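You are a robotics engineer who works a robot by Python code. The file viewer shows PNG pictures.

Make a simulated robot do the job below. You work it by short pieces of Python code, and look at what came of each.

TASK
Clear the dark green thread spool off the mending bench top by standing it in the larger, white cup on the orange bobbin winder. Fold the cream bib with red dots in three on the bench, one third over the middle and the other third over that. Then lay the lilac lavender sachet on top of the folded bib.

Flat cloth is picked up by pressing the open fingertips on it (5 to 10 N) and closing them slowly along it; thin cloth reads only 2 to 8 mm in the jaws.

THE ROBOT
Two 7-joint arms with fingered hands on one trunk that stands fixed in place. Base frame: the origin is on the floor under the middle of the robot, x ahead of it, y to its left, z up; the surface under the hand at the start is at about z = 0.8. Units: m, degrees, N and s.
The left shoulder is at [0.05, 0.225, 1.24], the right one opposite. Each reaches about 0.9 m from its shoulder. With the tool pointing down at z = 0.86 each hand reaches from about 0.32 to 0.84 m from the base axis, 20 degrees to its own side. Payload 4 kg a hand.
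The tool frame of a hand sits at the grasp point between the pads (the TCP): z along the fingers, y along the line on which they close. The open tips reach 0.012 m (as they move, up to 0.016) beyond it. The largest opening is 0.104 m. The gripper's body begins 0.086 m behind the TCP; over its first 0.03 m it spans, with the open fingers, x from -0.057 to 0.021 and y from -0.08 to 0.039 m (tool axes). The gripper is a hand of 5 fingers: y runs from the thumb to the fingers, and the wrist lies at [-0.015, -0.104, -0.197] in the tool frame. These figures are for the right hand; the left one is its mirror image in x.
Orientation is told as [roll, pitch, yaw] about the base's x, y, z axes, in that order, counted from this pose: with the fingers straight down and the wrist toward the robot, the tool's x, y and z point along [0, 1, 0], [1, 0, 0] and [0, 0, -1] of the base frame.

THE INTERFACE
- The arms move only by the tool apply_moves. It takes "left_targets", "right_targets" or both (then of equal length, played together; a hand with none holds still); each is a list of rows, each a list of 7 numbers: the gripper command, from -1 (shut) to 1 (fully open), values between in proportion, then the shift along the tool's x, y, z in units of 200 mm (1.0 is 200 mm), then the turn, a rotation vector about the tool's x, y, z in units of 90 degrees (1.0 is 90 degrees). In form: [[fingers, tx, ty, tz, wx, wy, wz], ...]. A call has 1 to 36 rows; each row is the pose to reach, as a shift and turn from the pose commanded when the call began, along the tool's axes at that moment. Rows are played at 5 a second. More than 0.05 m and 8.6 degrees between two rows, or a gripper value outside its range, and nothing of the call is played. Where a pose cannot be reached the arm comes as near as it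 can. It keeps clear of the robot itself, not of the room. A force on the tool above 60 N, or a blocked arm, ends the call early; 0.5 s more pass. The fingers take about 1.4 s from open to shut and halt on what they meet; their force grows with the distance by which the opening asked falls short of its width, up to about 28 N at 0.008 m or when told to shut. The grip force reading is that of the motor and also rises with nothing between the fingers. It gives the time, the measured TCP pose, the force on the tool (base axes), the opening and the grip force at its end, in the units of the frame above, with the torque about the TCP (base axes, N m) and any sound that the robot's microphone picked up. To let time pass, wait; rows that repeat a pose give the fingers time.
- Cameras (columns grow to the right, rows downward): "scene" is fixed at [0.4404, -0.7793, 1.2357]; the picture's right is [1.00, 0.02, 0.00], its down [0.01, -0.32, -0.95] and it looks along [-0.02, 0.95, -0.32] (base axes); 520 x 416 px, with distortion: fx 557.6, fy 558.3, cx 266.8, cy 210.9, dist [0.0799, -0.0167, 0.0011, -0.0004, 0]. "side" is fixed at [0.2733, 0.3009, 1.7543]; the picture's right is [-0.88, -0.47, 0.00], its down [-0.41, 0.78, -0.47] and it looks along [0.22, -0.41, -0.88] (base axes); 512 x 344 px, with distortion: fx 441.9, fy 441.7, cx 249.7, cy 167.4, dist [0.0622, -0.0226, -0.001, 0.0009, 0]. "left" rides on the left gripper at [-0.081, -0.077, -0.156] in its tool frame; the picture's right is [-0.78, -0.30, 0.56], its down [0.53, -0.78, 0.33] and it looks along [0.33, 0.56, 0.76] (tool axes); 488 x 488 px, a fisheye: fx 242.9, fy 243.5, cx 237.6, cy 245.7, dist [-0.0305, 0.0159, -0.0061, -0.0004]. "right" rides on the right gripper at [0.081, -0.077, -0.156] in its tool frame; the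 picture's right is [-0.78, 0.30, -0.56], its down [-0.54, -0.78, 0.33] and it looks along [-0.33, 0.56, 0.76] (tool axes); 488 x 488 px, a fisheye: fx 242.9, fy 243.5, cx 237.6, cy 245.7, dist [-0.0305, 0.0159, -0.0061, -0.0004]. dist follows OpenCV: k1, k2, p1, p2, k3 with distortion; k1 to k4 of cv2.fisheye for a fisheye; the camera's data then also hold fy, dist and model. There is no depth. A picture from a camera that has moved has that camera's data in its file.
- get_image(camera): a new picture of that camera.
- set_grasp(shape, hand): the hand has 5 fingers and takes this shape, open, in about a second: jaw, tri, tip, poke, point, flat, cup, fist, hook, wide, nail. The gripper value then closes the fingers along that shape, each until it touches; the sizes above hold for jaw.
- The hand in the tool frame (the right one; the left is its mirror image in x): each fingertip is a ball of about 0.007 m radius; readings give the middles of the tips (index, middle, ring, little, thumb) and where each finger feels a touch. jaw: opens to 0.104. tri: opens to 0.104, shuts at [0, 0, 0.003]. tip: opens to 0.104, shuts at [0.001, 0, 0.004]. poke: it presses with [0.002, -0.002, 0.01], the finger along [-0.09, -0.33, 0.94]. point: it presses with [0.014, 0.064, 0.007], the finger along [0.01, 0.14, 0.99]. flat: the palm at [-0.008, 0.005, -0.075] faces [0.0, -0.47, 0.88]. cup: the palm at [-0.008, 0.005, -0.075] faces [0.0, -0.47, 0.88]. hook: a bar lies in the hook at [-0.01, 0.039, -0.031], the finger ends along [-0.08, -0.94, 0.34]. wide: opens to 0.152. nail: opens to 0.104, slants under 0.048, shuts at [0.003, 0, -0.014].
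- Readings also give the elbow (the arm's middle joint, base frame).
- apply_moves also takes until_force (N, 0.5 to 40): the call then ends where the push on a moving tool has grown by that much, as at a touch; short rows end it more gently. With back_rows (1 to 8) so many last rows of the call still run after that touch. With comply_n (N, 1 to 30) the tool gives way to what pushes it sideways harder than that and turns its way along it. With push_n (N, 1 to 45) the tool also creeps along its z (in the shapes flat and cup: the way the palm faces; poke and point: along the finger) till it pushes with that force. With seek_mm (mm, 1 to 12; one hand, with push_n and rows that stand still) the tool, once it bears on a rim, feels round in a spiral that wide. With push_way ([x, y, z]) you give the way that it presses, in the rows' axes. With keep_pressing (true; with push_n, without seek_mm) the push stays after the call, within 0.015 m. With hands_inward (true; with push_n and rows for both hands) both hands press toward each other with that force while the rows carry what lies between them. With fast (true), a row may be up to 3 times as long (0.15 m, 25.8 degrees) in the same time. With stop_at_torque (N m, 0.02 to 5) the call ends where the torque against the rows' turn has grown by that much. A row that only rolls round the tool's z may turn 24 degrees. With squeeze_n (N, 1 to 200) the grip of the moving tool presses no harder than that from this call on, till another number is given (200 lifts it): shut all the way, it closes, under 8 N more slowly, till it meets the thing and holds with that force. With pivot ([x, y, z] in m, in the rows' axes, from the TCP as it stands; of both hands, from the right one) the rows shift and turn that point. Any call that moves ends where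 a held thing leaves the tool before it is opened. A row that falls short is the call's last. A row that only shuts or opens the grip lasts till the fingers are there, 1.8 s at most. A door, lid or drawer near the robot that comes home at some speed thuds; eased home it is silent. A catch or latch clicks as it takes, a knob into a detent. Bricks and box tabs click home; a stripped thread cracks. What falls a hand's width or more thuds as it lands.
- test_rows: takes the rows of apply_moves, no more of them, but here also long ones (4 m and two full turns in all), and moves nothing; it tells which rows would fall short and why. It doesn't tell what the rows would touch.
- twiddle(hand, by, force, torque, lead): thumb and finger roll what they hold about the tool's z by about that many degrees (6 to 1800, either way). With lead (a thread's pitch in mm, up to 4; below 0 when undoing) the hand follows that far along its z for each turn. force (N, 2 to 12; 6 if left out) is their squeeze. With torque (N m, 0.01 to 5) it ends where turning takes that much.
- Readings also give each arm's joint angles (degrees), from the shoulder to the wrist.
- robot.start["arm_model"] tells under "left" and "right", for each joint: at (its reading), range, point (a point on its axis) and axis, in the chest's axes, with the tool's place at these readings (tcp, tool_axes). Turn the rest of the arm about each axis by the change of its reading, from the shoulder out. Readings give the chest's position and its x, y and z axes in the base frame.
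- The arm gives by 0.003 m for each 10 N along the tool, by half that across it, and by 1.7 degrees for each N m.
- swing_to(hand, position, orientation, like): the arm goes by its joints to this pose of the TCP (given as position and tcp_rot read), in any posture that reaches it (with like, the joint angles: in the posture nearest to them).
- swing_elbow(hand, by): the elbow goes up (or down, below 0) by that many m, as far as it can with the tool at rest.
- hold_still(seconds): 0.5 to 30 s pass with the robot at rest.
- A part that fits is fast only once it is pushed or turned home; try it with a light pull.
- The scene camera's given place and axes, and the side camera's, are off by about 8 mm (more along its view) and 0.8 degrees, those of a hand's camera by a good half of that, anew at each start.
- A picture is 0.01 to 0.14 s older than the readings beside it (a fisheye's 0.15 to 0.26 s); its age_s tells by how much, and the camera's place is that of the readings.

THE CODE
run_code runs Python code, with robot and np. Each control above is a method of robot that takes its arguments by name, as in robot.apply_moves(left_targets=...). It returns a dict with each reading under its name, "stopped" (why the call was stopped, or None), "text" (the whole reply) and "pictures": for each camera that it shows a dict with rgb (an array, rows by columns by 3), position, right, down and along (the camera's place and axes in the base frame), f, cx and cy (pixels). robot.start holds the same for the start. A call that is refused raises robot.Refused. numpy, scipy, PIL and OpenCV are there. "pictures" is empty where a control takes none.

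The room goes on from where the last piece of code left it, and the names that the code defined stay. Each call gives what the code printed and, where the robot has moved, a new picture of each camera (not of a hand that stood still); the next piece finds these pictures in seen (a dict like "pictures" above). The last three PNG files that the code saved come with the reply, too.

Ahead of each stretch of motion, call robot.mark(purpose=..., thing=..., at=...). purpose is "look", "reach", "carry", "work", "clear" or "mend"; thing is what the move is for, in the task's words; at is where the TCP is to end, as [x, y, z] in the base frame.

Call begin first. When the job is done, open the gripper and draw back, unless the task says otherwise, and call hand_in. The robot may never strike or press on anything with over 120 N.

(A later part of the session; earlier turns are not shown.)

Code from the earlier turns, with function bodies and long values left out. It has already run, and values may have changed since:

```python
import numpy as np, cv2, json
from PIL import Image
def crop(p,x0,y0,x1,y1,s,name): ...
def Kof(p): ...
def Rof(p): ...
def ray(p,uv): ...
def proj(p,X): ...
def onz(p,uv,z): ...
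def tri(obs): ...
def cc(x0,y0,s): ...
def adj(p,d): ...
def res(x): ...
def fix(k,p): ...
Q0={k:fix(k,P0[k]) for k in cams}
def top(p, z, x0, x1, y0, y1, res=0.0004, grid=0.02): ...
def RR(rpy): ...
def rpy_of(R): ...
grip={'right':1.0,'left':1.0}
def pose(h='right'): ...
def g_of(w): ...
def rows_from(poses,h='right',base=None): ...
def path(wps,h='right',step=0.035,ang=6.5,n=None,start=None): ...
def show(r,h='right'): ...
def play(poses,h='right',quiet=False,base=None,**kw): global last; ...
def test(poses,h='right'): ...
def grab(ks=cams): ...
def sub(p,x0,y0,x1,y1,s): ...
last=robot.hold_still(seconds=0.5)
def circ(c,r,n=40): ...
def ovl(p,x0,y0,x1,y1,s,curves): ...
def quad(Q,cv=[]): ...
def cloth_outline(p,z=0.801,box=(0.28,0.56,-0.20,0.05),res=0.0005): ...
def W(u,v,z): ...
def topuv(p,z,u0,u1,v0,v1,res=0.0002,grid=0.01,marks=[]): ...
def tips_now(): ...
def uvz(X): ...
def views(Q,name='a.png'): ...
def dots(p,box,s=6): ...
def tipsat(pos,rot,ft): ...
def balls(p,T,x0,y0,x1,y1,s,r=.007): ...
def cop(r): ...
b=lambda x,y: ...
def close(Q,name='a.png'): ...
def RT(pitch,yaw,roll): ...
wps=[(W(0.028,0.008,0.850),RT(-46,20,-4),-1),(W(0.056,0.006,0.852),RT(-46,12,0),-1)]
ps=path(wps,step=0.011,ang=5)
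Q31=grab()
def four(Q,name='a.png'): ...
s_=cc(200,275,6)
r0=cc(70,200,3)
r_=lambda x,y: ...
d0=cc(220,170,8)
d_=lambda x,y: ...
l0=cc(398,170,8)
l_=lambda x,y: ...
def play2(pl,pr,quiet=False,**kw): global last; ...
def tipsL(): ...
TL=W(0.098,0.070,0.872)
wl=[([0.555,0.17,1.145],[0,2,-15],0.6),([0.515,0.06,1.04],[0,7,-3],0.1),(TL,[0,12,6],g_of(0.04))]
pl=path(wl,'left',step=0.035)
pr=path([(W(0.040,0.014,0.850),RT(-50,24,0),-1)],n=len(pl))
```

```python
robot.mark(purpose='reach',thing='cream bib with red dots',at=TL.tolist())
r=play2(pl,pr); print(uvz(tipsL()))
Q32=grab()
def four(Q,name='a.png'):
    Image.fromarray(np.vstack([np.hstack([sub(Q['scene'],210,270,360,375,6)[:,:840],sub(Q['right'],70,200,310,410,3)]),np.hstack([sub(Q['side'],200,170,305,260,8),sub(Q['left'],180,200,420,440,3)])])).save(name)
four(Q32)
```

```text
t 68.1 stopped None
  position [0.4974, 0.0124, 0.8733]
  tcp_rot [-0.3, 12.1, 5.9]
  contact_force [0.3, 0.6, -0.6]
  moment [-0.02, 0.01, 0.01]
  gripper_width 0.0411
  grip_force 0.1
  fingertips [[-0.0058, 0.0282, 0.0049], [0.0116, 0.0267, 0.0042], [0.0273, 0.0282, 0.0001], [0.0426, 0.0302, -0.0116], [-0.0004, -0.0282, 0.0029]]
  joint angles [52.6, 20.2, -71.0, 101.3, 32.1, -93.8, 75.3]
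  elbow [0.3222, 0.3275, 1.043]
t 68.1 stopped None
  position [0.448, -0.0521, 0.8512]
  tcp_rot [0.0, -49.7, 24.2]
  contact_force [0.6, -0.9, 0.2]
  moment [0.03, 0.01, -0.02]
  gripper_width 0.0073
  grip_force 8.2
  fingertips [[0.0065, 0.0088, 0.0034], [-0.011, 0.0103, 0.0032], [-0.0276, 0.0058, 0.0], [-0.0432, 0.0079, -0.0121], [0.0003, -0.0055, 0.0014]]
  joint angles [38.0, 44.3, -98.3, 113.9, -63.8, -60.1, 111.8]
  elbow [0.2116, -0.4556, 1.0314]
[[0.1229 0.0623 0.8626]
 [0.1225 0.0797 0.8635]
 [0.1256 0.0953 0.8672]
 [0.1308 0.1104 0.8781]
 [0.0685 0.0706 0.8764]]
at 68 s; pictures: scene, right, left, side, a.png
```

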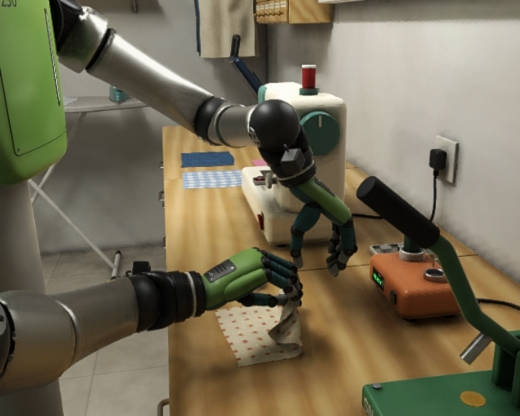

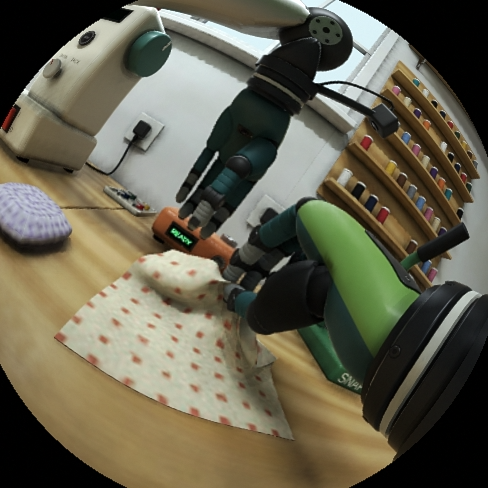

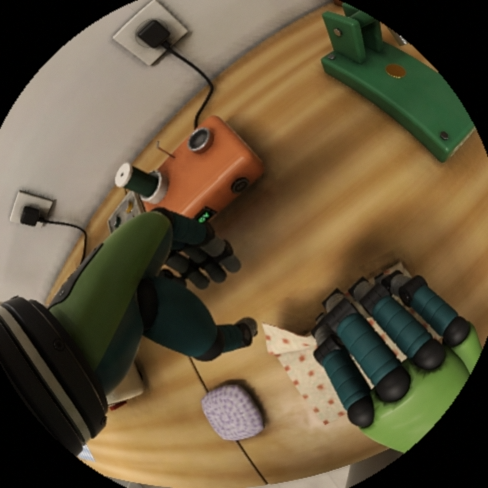

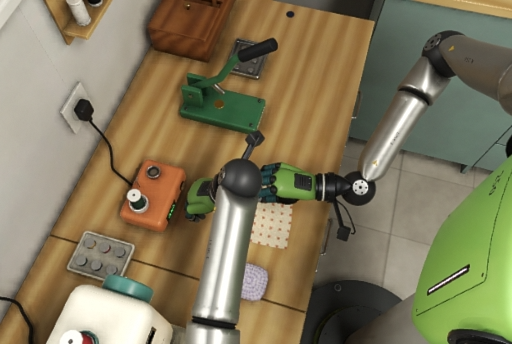

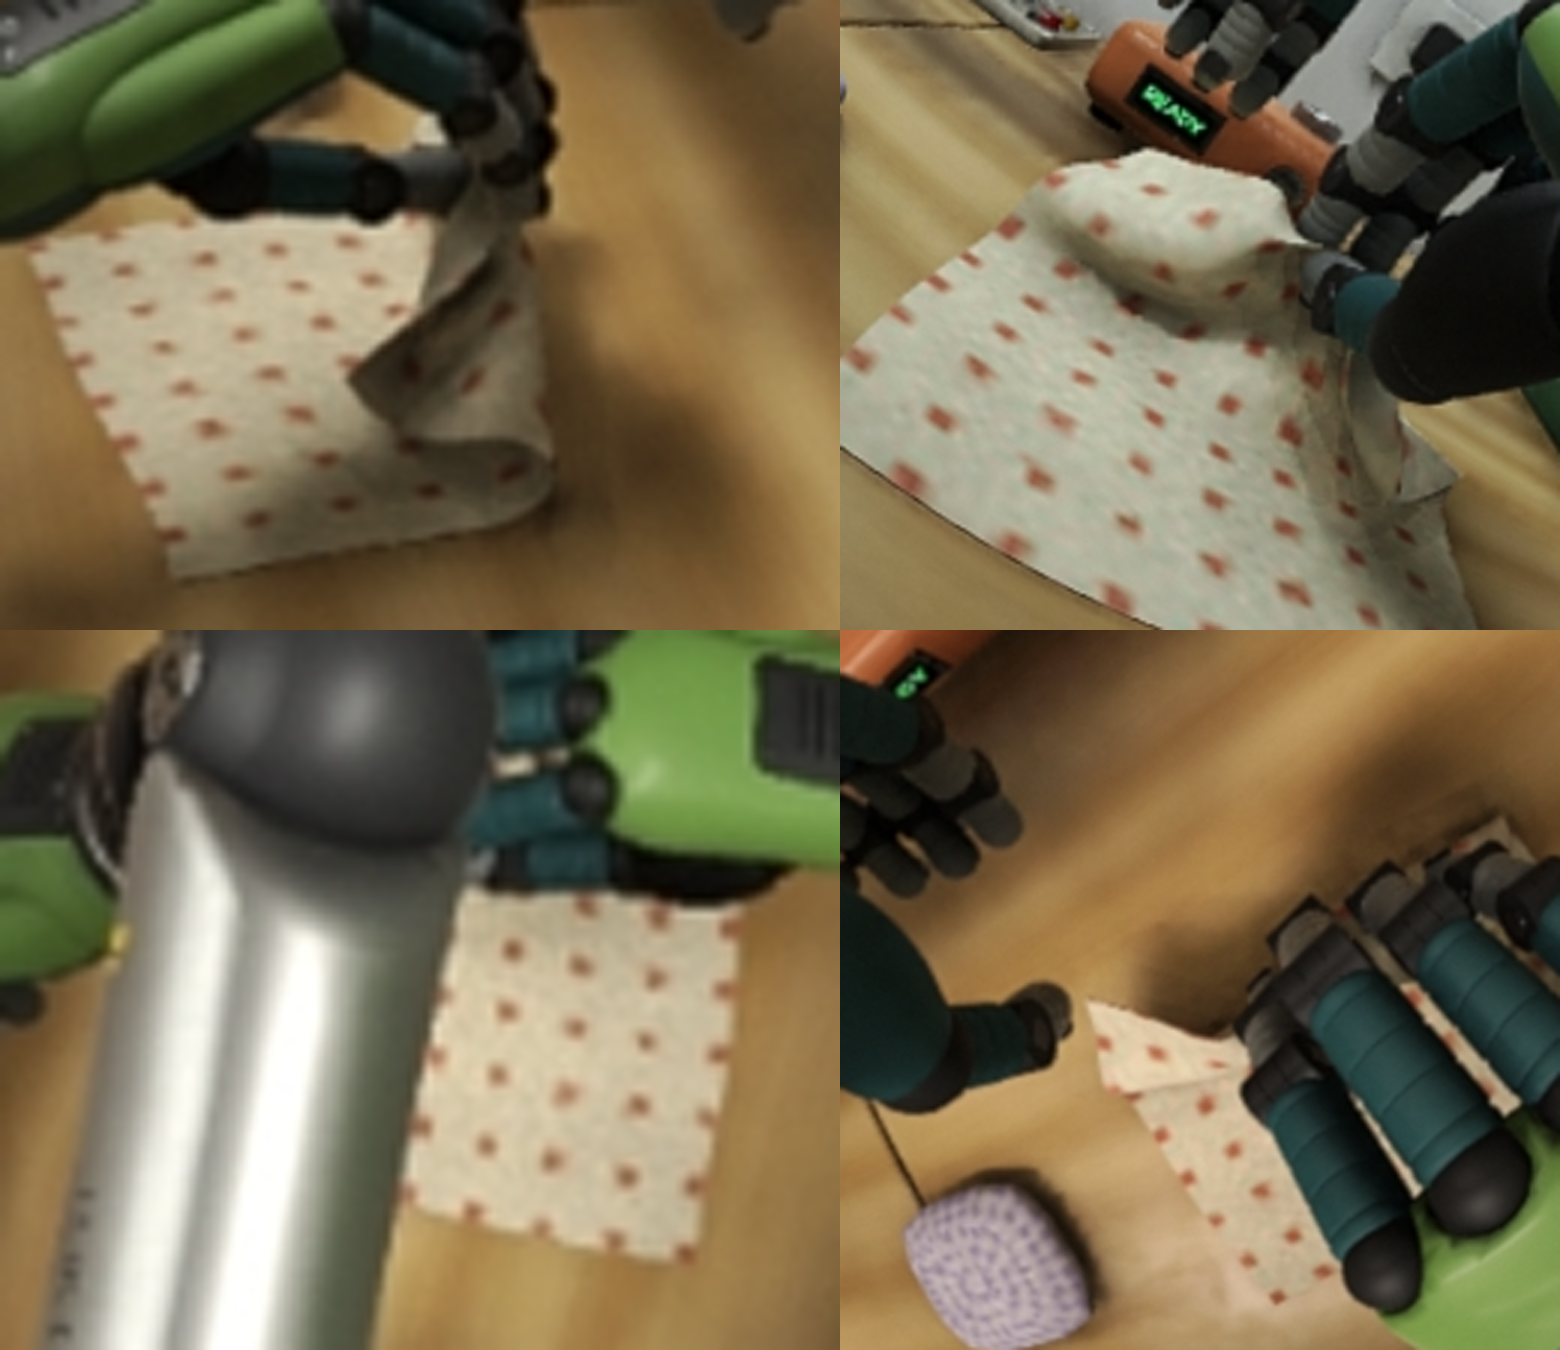

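```python
s_=cc(210,270,6); r0=cc(70,200,3); r_=lambda x,y:r0(x-840,y); d0=cc(200,170,8); d_=lambda x,y:d0(x,y-630); l0=cc(180,200,3); l_=lambda x,y:l0(x-840,y-630)
for n,ob in {'FLcorner':[(Q32['left'],l_(1087,998)),(Q32['right'],r_(1147,148))],
 'r1c0':[(Q32['left'],l_(1103,1043)),(Q32['right'],r_(1108,163))],
 'r2c0':[(Q32['left'],l_(1112,1087)),(Q32['right'],r_(1057,180))],
 'r1c1':[(Q32['left'],l_(1157,1053)),(Q32['right'],r_(1153,190))],
 'r4c0':[(Q32['left'],l_(1161,1135)),(Q32['right'],r_(968,259))],
 'r3c0':[(Q32['left'],l_(1135,1095)),(Q32['right'],r_(1010,226))],
 'FR':[(Q32['scene'],s_(348,380)),(Q32['right'],r_(1398,500))],
 'NL':[(Q32['scene'],s_(28,245)),(Q32['side'],d_(693,1263))]}.items():
    X,e=tri(ob); print(n,uvz(X)[0],e)
print(uvz(onz(Q32['scene'],s_(174,578),.8005)),uvz(onz(Q32['scene'],s_(553,480),.808)))
Image.fromarray(sub(Q32['left'],240,300,350,440,8)).save('a.png')
Image.fromarray(sub(Q32['right'],110,230,260,340,8)).save('b.png')
```

```text
FLcorner [0.0691 0.0783 0.8436] [array([-0.4,  0.2]), array([0.2, 0.4])]
r1c0 [0.055  0.0837 0.8364] [array([-0.3,  0.2]), array([0.2, 0.3])]
r2c0 [0.0411 0.0915 0.8277] [array([ 0.2, -0.1]), array([-0.1, -0.2])]
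r1c1 [0.0446 0.0677 0.841 ] [array([ 0.2, -0.1]), array([-0.1, -0.2])]
r4c0 [0.0163 0.0955 0.8036] [array([-0.1,  0.1]), array([0.1, 0.1])]
r3c0 [0.0341 0.0942 0.8104] [array([-0.4,  0.2]), array([0.3, 0.4])]
FR [ 0.0068 -0.0275  0.8202] [array([-0.2,  0.4]), array([ 0.1, -0.7])]
NL [-0.0616  0.0866  0.7998] [array([-0.1,  0. ]), array([-0.1, -0. ])]
[[-0.0376 -0.068   0.8005]] [[ 0.0495 -0.0558  0.808 ]]
at 68 s; pictures: a.png, b.png
```

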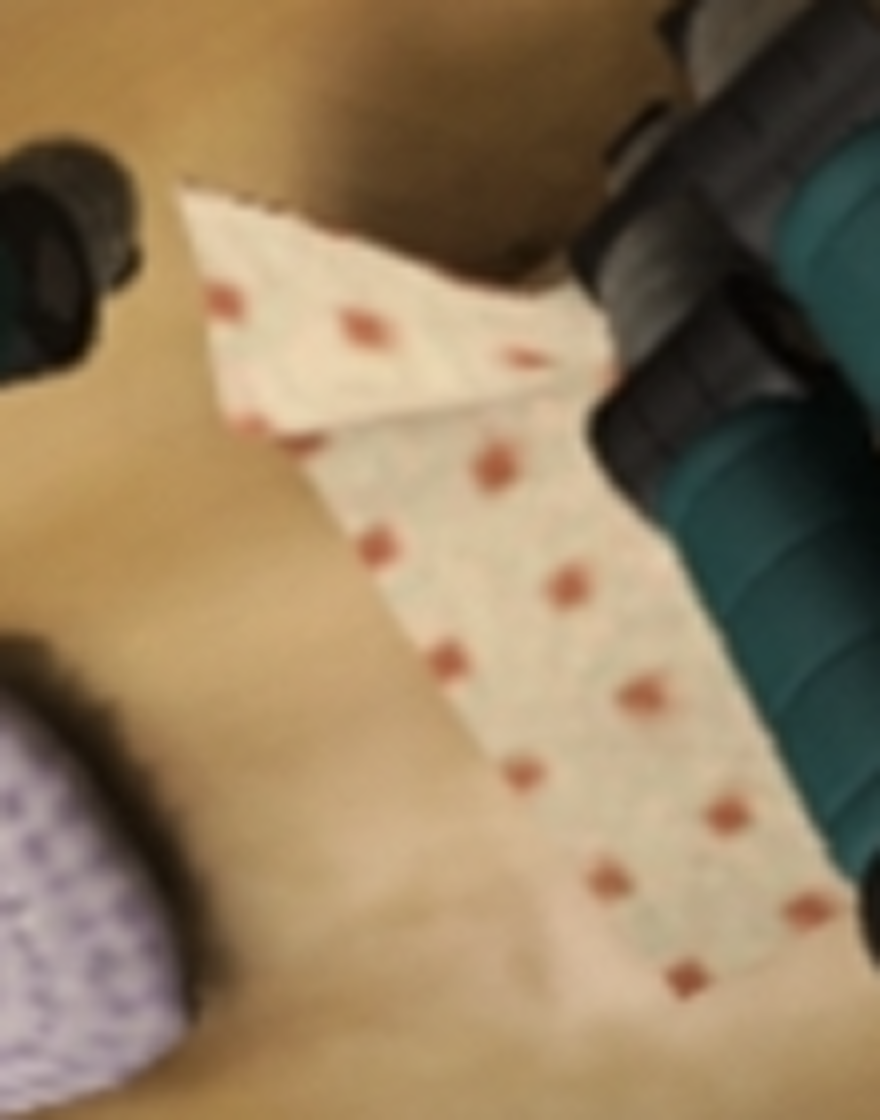

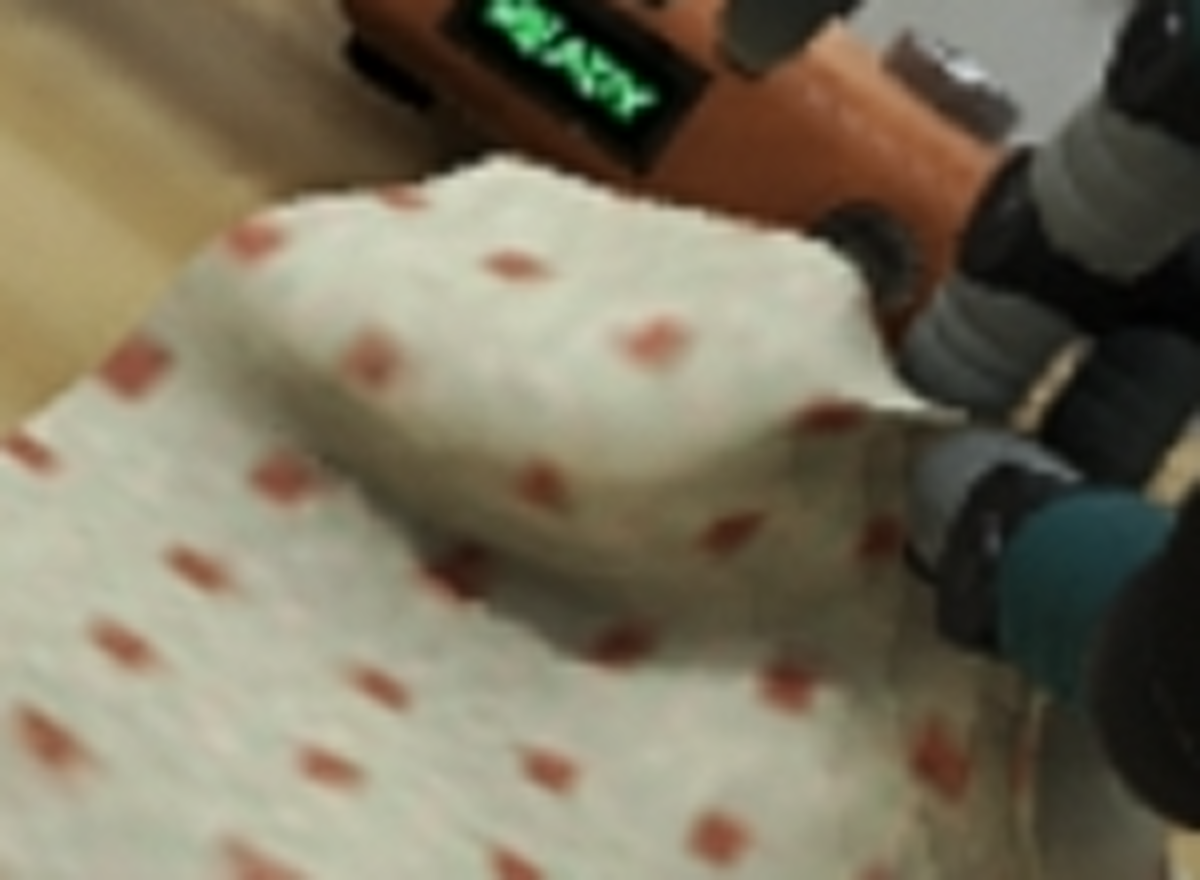

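```python
def LF(u,v,z,pitch=25,yaw=15,w=0.065):
    R=RR([0,pitch,yaw]); return (W(u,v,z)-R@np.array([0.003,w/2+0.0075,0.004]),R,g_of(w))
wl=[LF(0.104,0.080,0.848,21,12),LF(0.084,0.082,0.827),LF(0.062,0.082,0.828),LF(0.049,0.083,0.837)]
pl=path(wl,'left',step=0.012,ang=5); print(len(pl)); test(pl,'left')
robot.mark(purpose='work',thing='cream bib with red dots',at=wl[-1][0].tolist())
r=play(pl,'left'); print(uvz(tipsL()))
Q33=grab()
def four(Q,name='a.png'):
    Image.fromarray(np.vstack([np.hstack([sub(Q['scene'],200,270,340,375,6),sub(Q['right'],50,190,290,400,3)]),np.hstack([sub(Q['side'],200,170,305,260,8),sub(Q['left'],180,200,420,440,3)])])).save(name)
four(Q33)
```

```text
12
every row is in reach
left fingertips at the last pose, as now bent (base frame): [[0.441, 0.007, 0.841], [0.436, 0.023, 0.842], [0.434, 0.039, 0.845], [0.437, 0.055, 0.855], [0.391, -0.001, 0.866]]
t 70.8 stopped None
  position [0.4173, 0.0066, 0.8579]
  tcp_rot [0.5, 25.0, 15.3]
  contact_force [0.0, 0.8, 0.0]
  moment [-0.03, -0.01, 0.03]
  gripper_width 0.0627
  grip_force 0.0
  fingertips [[-0.0061, 0.0393, 0.0039], [0.0109, 0.0388, 0.0044], [0.0273, 0.0401, 0.0002], [0.0431, 0.0426, -0.0122], [-0.0002, -0.0398, 0.0025]]
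  joint angles [46.6, 19.4, -68.3, 106.5, 39.0, -103.7, 86.3]
  elbow [0.301, 0.324, 1.0134]
[[ 0.0511  0.074   0.8377]
 [ 0.0486  0.0909  0.8376]
 [ 0.0498  0.1075  0.841 ]
 [ 0.0556  0.1239  0.8513]
 [-0.0202  0.0721  0.8725]]
at 71 s; pictures: scene, left, side, a.png
```

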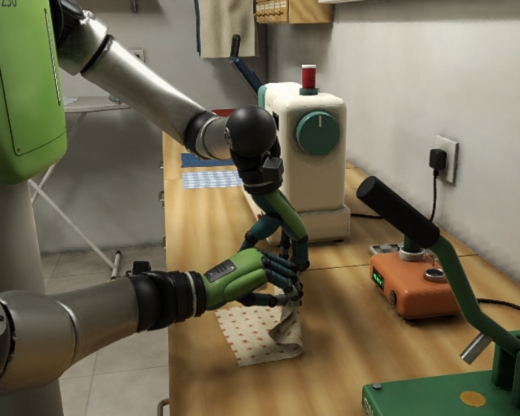

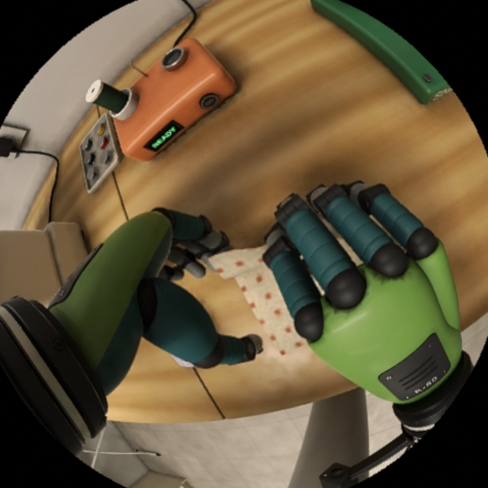

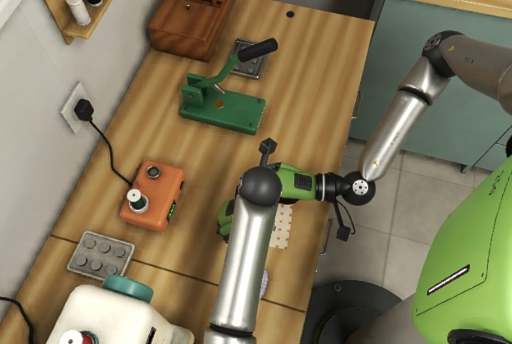

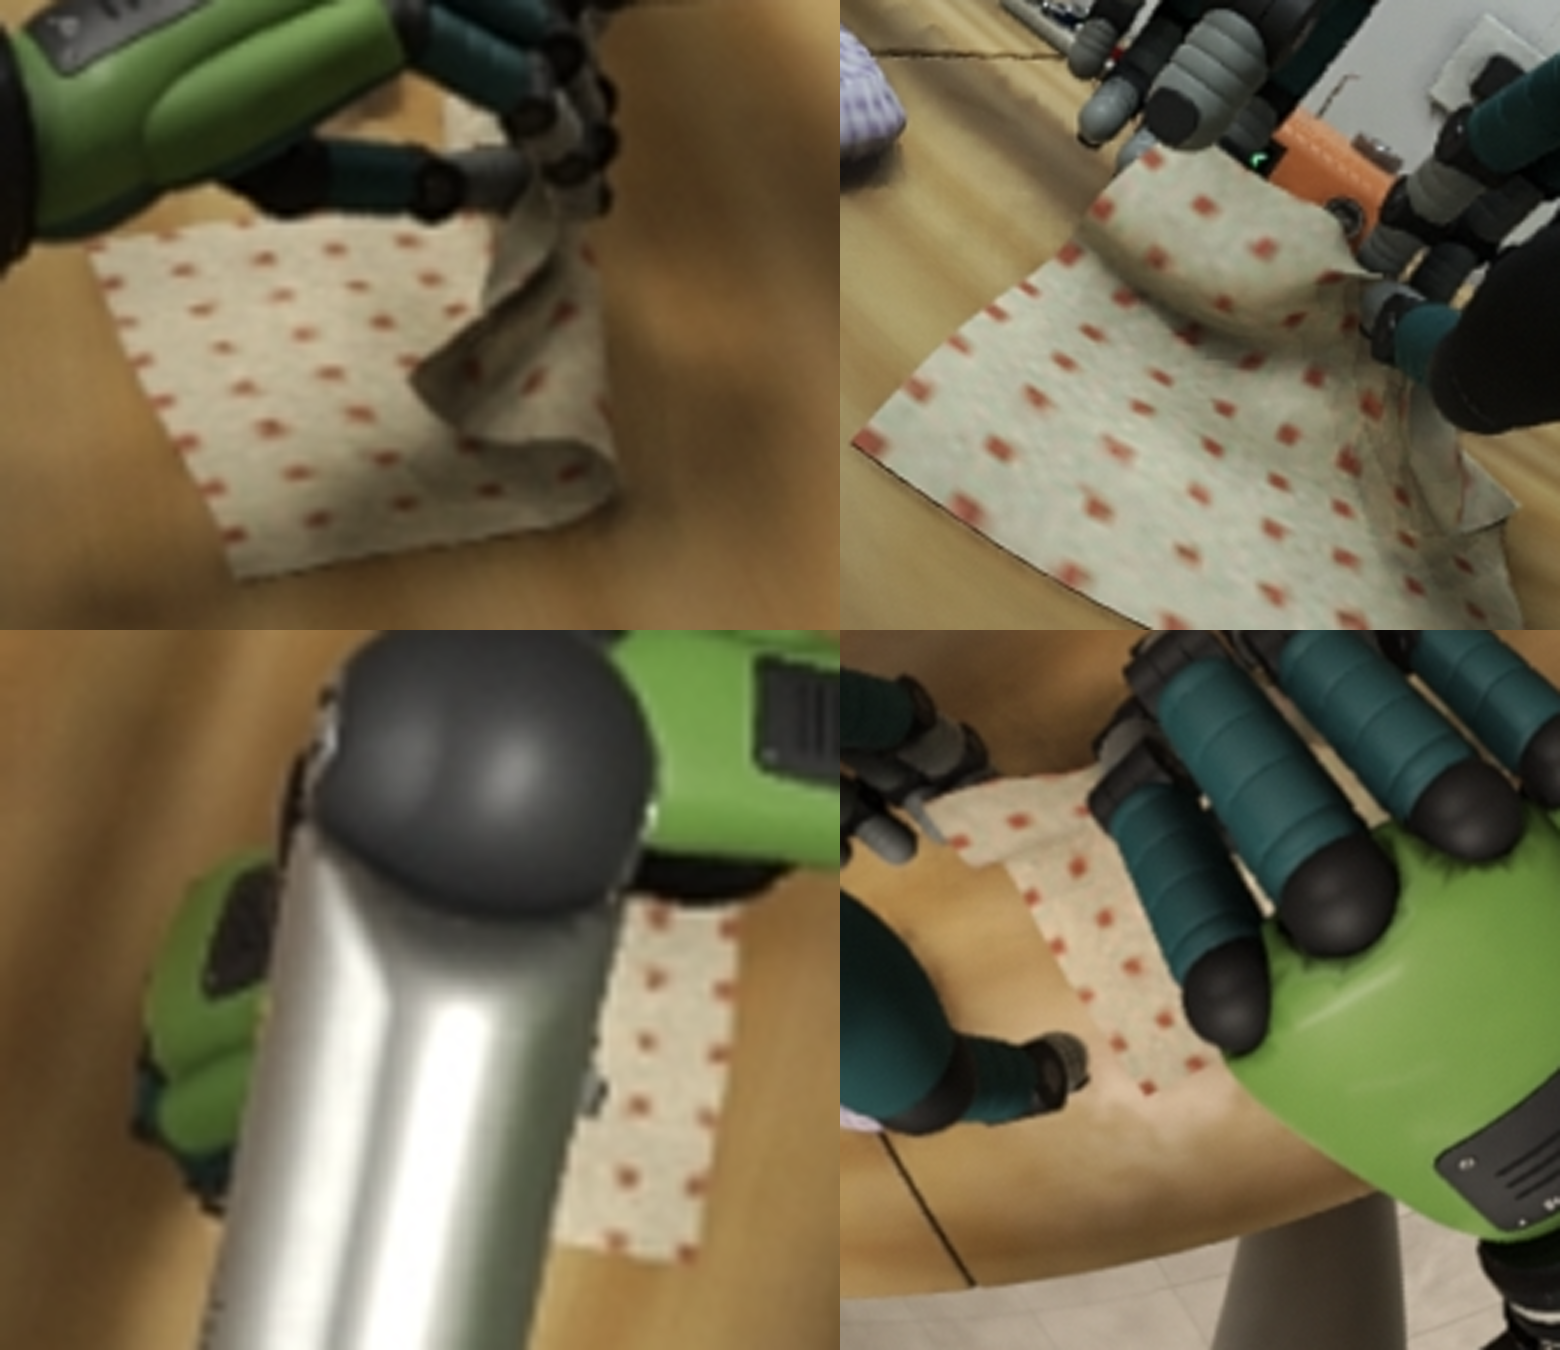

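```python
r0=cc(50,190,3); r_=lambda x,y:r0(x-840,y); l0=cc(180,200,3); l_=lambda x,y:l0(x-840,y-630)
for n,ob in {'FLcorner':[(Q33['left'],l_(926,803)),(Q33['right'],r_(1198,135))],
 'r1c0':[(Q33['left'],l_(956,842)),(Q33['right'],r_(1152,158))],
 'r2c0':[(Q33['left'],l_(985,867)),(Q33['right'],r_(1102,207))],
 'r1c1':[(Q33['left'],l_(1018,821)),(Q33['right'],r_(1203,205))],
 'r1c2':[(Q33['left'],l_(1085,810)),(Q33['right'],r_(1263,247))],
 'r3c0':[(Q33['left'],l_(1005,860)),(Q33['right'],r_(1068,253))],
 'r4c0':[(Q33['left'],l_(1032,897)),(Q33['right'],r_(1025,288))]}.items():
    X,e=tri(ob); print(n,uvz(X)[0],e)
Image.fromarray(sub(Q33['left'],180,225,290,315,10)).save('a.png')
```

```text
FLcorner [0.0513 0.087  0.8575] [array([ 2.3, -1.2]), array([-1.2, -2.3])]
r1c0 [0.0391 0.0907 0.8467] [array([ 0.8, -0.4]), array([-0.5, -0.9])]
r2c0 [0.0297 0.0935 0.8303] [array([ 1. , -0.5]), array([-0.7, -1.2])]
r1c1 [0.0366 0.0714 0.8452] [array([ 0.5, -0.3]), array([-0.3, -0.5])]
r1c2 [0.031  0.0519 0.847 ] [array([ 0.5, -0.2]), array([-0.3, -0.4])]
r3c0 [0.0297 0.0948 0.8133] [array([ 0.5, -0.3]), array([-0.4, -0.6])]
r4c0 [0.0146 0.096  0.8044] [array([ 0.1, -0.1]), array([-0.1, -0.2])]
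at 71 s; pictures: a.png
```

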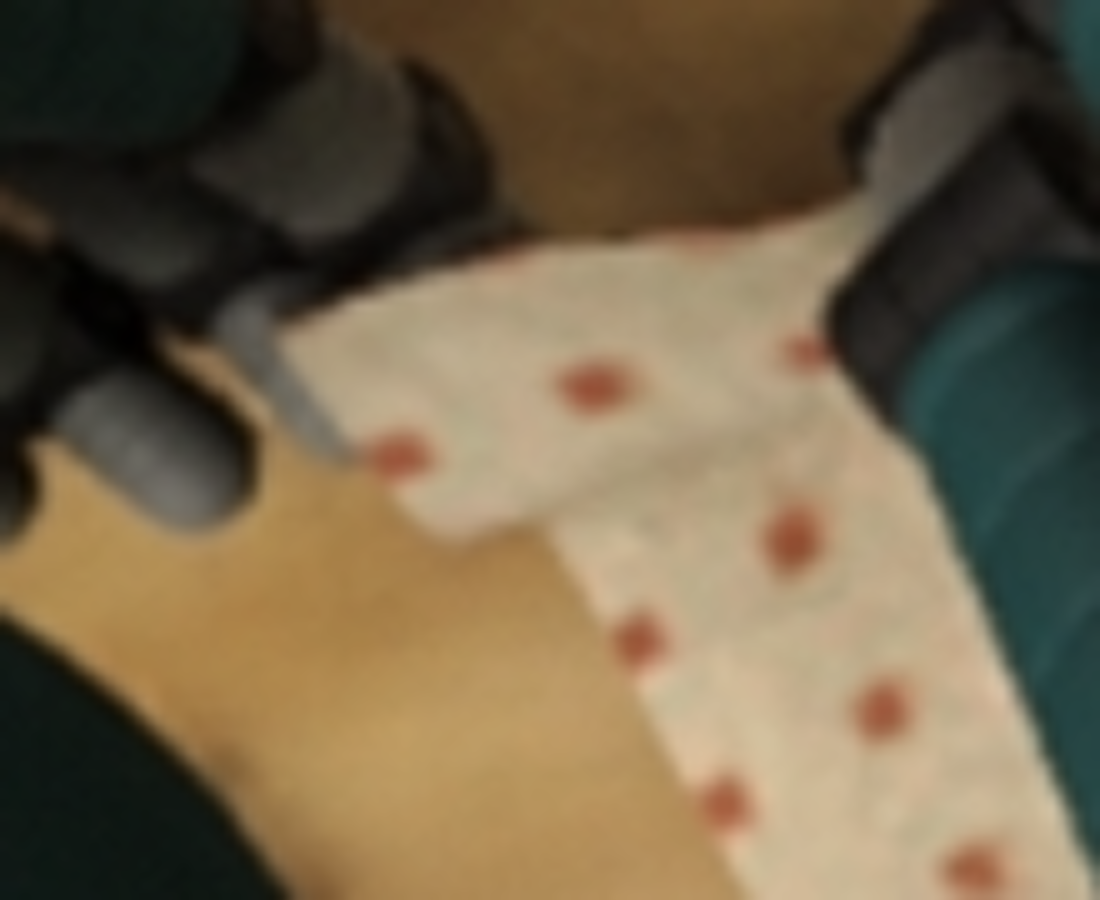

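```python
wl=[LF(0.045,0.082,0.846),LF(0.033,0.080,0.852),LF(0.017,0.078,0.849,22),LF(0.002,0.076,0.838,18),LF(-0.002,0.076,0.831,16)]
pl=path(wl,'left',step=0.008,ang=5); print(len(pl))
wr=[(W(0.037,0.017,0.844),RT(-50,22,0),-1),(W(0.030,0.020,0.828),RT(-48,21,0),-1)]
pr=path(wr,n=len(pl))
print(robot.test_rows(left_targets=rows_from(pl,'left'),right_targets=rows_from(pr))['text'])
robot.mark(purpose='work',thing='cream bib with red dots',at=wr[-1][0].tolist())
r=play2(pl,pr); print(uvz(tipsL())); print(uvz(tips_now()))
Q34=grab(); four(Q34)
```

```text
13
every row is in reach
left fingertips at the last pose, as now bent (base frame): [[0.4, -0.006, 0.83], [0.396, 0.01, 0.83], [0.393, 0.026, 0.834], [0.394, 0.043, 0.845], [0.325, -0.02, 0.853]]
right fingertips at the last pose, as now bent (base frame): [[0.447, -0.039, 0.833], [0.453, -0.055, 0.833], [0.455, -0.072, 0.832], [0.453, -0.089, 0.842], [0.439, -0.049, 0.823]]
t 73.7 stopped None
  position [0.3632, -0.009, 0.8451]
  tcp_rot [-0.5, 16.1, 14.9]
  contact_force [0.2, 0.1, -0.9]
  moment [0.01, -0.04, 0.02]
  gripper_width 0.0627
  grip_force 0.1
  fingertips [[-0.0061, 0.0393, 0.0039], [0.0109, 0.0388, 0.0044], [0.0273, 0.0401, 0.0002], [0.0431, 0.0426, -0.0122], [-0.0002, -0.0398, 0.0025]]
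  joint angles [43.3, 18.5, -77.2, 116.4, 26.4, -107.0, 96.7]
  elbow [0.2856, 0.3167, 0.9955]
t 73.7 stopped None
  position [0.4411, -0.0484, 0.8268]
  tcp_rot [0.1, -48.3, 20.9]
  contact_force [0.5, -0.2, 0.7]
  moment [-0.01, -0.01, 0.03]
  gripper_width 0.0073
  grip_force 7.6
  fingertips [[0.0065, 0.0088, 0.0034], [-0.011, 0.0103, 0.0032], [-0.0276, 0.0058, 0.0], [-0.0432, 0.0079, -0.0121], [0.0003, -0.0055, 0.0014]]
  joint angles [35.4, 41.2, -98.7, 111.2, -63.2, -64.2, 110.8]
  elbow [0.2067, -0.4419, 1.0126]
[[-0.0021  0.0671  0.8305]
 [-0.0045  0.0839  0.83  ]
 [-0.0038  0.1005  0.8336]
 [ 0.0003  0.1169  0.8446]
 [-0.0779  0.0652  0.8537]]
[[ 0.0384  0.0264  0.8311]
 [ 0.0429  0.0094  0.8323]
 [ 0.0411 -0.0079  0.8311]
 [ 0.0368 -0.0248  0.8407]
 [ 0.0289  0.018   0.8218]]
at 74 s; pictures: scene, right, left, side, a.png
```

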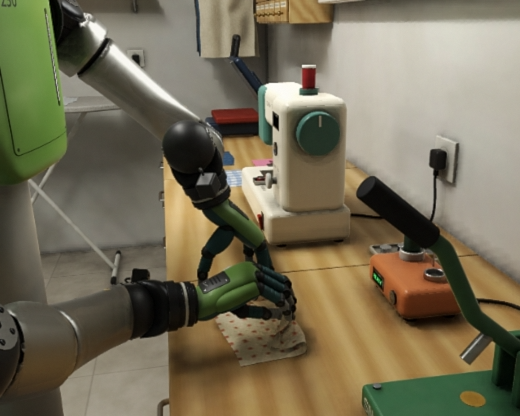

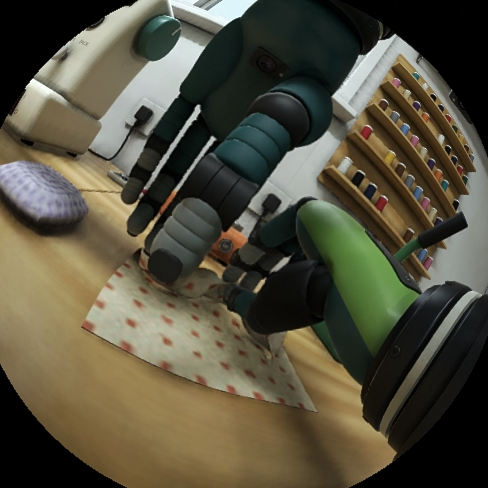

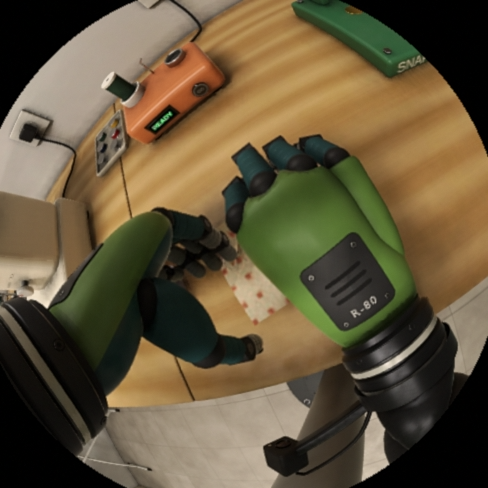

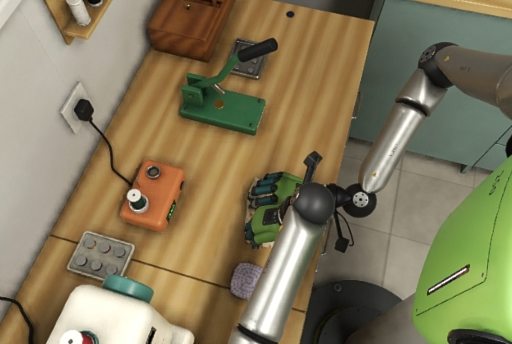

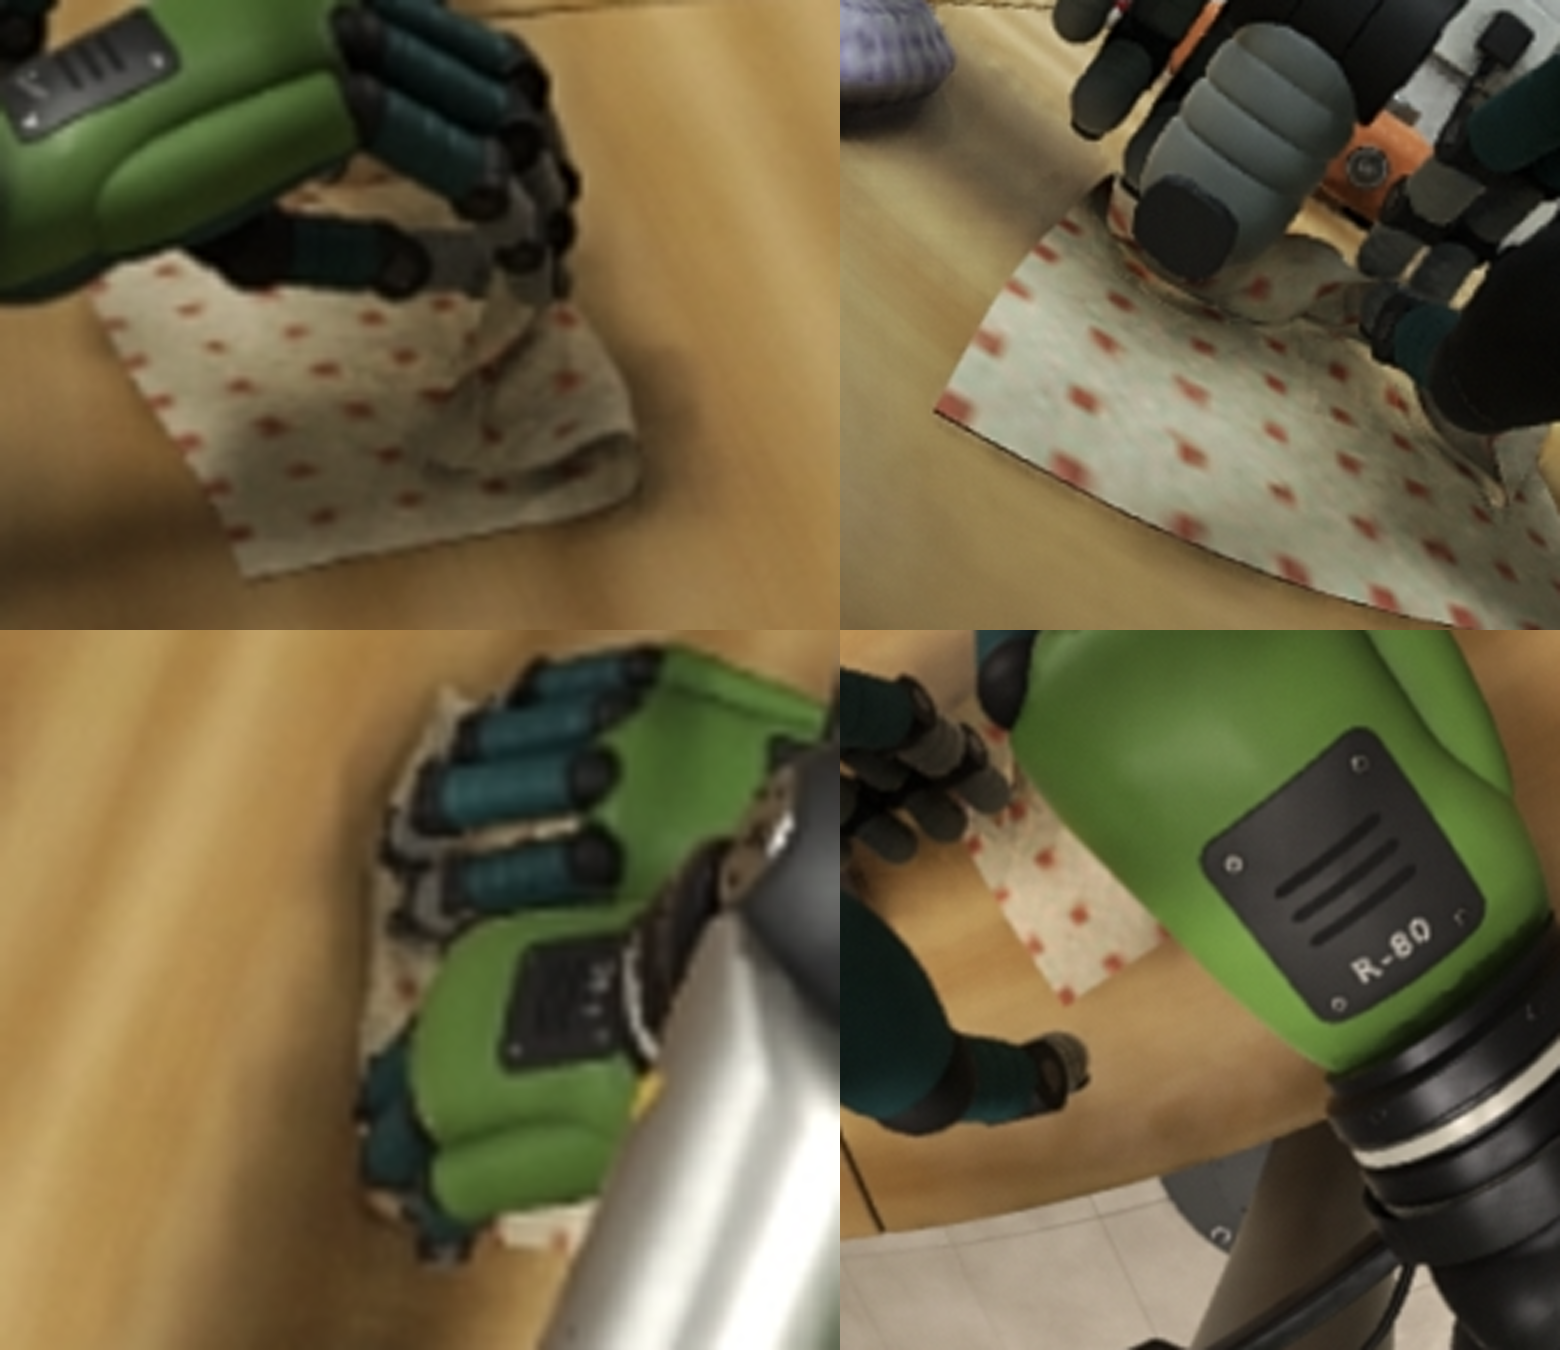

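```python
Image.fromarray(np.hstack([sub(Q34['right'],120,225,240,315,8),sub(Q34['left'],190,225,280,315,8)])).save('b.png')
p,R=pose()
ps=[(p+R[:,1]*(w-0.007)/2*0.9,R,g_of(w)) for w in (0.014,0.024,0.034,0.042)]
robot.mark(purpose='clear',thing='cream bib with red dots',at=ps[-1][0].tolist())
r=play(ps); print(uvz(tips_now()))
Q35=grab(); four(Q35)
```

```text
t 75.0 stopped None
  position [0.4516, -0.0449, 0.8399]
  tcp_rot [0.1, -48.3, 20.9]
  contact_force [0.0, 0.5, -0.5]
  moment [-0.01, 0.02, 0.01]
  gripper_width 0.0372
  grip_force 0.1
  fingertips [[0.0062, 0.0273, 0.0045], [-0.0107, 0.0287, 0.0038], [-0.0261, 0.0278, -0.0004], [-0.0438, 0.0303, -0.0129], [-0.0003, -0.028, 0.0031]]
  joint angles [36.6, 41.1, -97.4, 112.4, -60.8, -63.3, 109.0]
  elbow [0.2126, -0.439, 1.0152]
[[ 0.0622  0.0306  0.8573]
 [ 0.0661  0.0142  0.8588]
 [ 0.0657 -0.0017  0.8609]
 [ 0.0619 -0.0206  0.8711]
 [ 0.0266  0.0165  0.8169]]
at 75 s; pictures: scene, right, side, b.png, a.png
```

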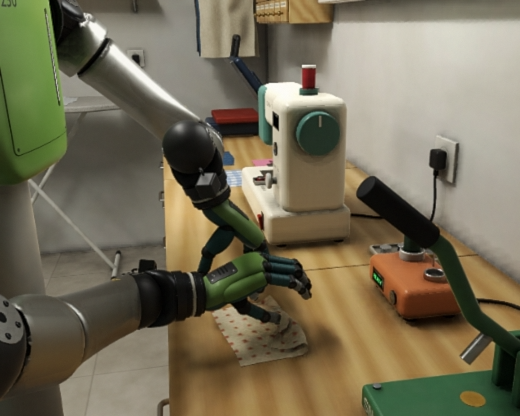

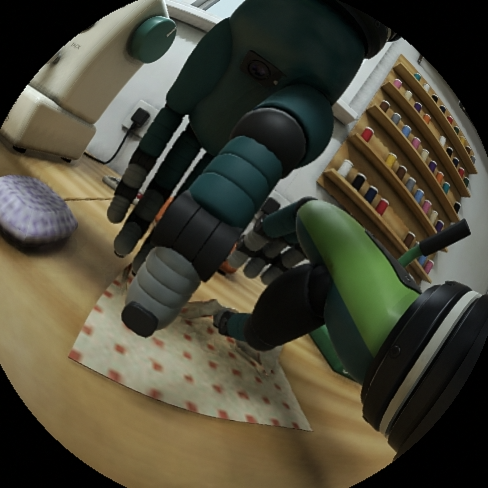

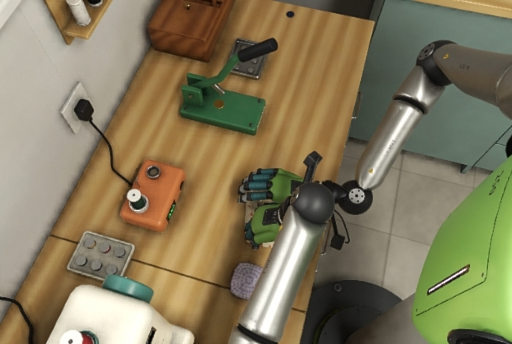

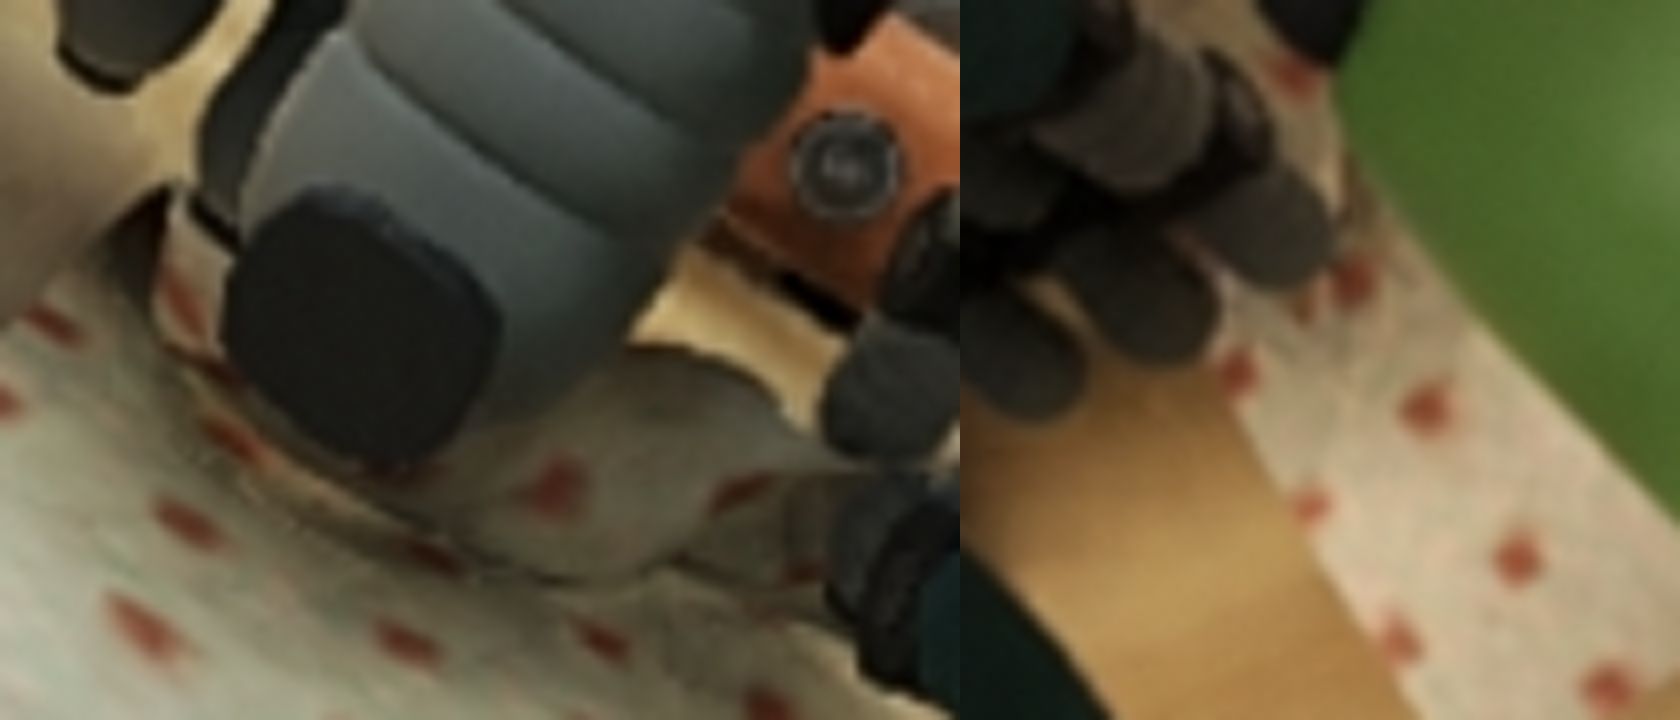

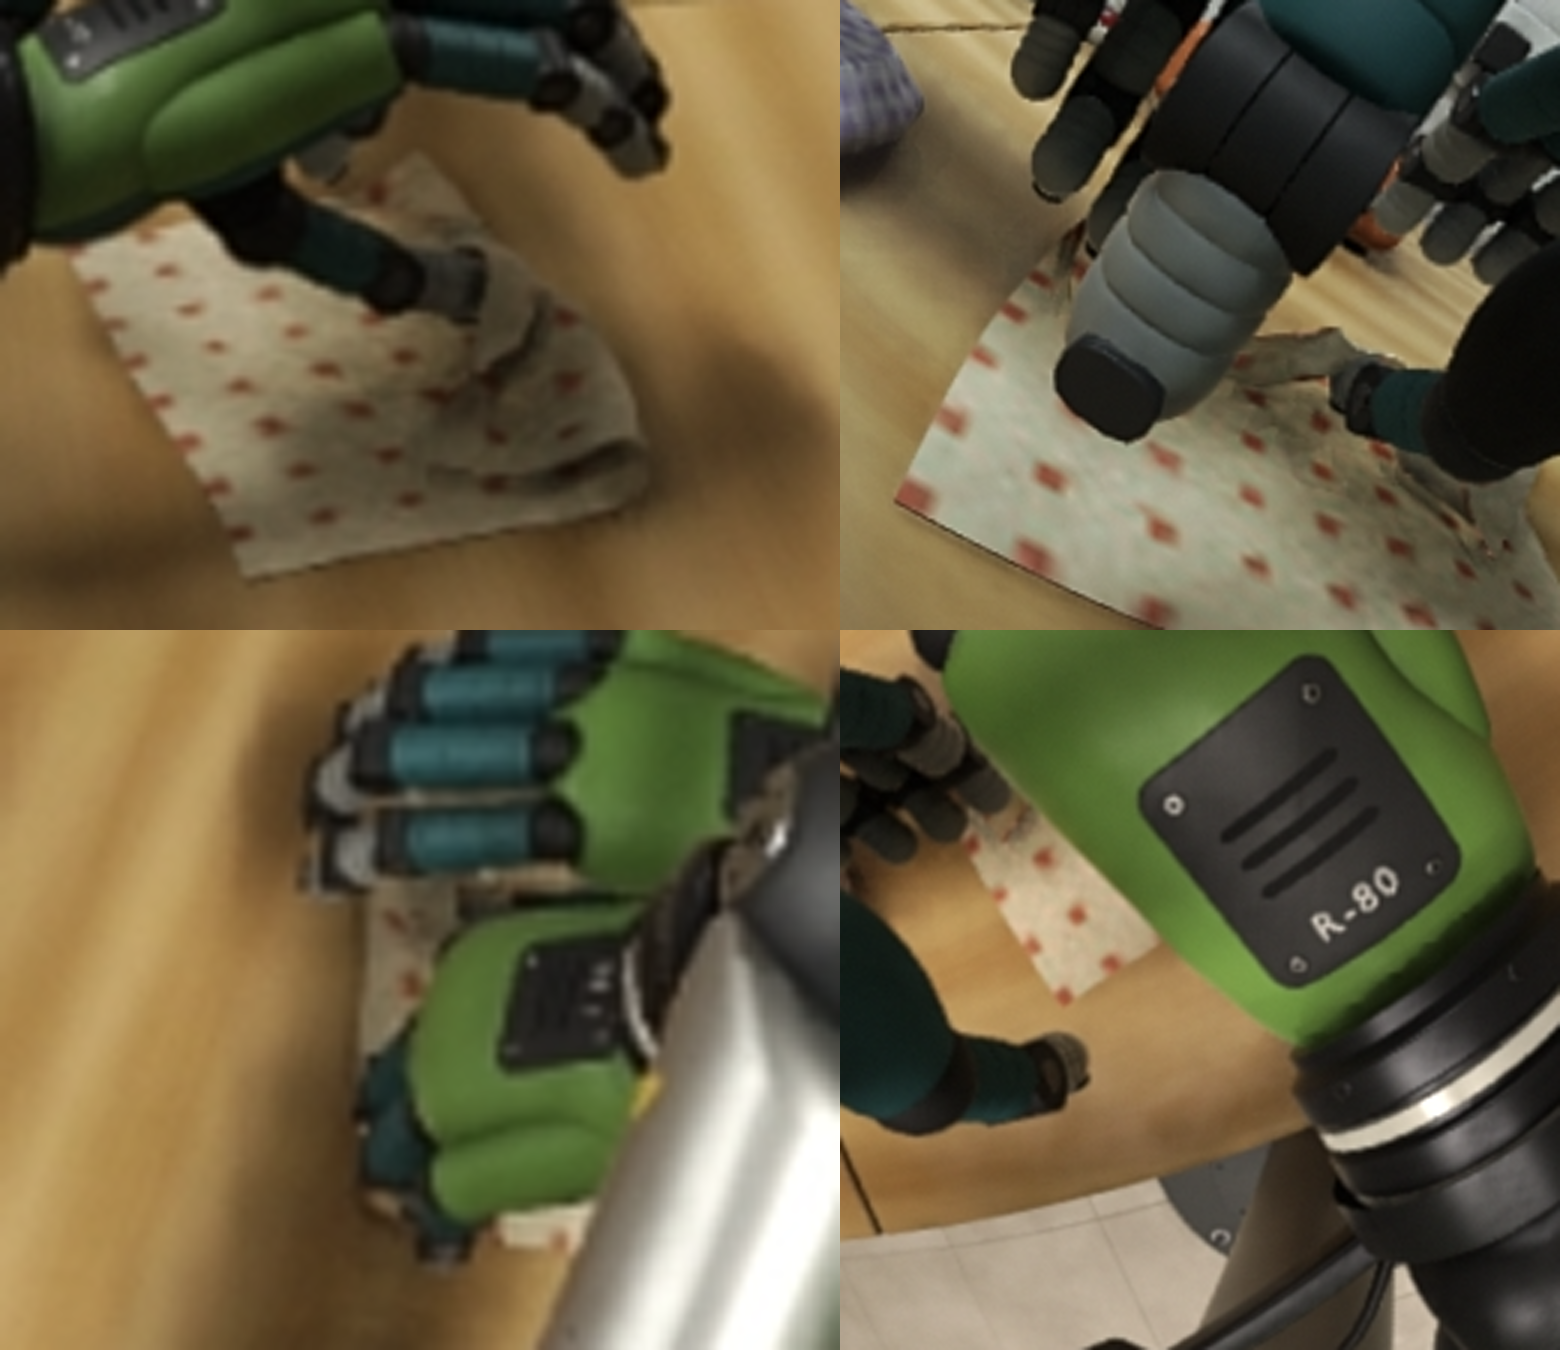

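```python
Q36=grab()
Image.fromarray(sub(Q36['scene'],225,280,315,370,12)).save('a.png')
Image.fromarray(np.hstack([sub(Q36['right'],160,280,300,400,6),sub(Q36['left'],190,225,280,315,8)])).save('b.png')
```

```text
at 75 s; pictures: a.png, b.png
```

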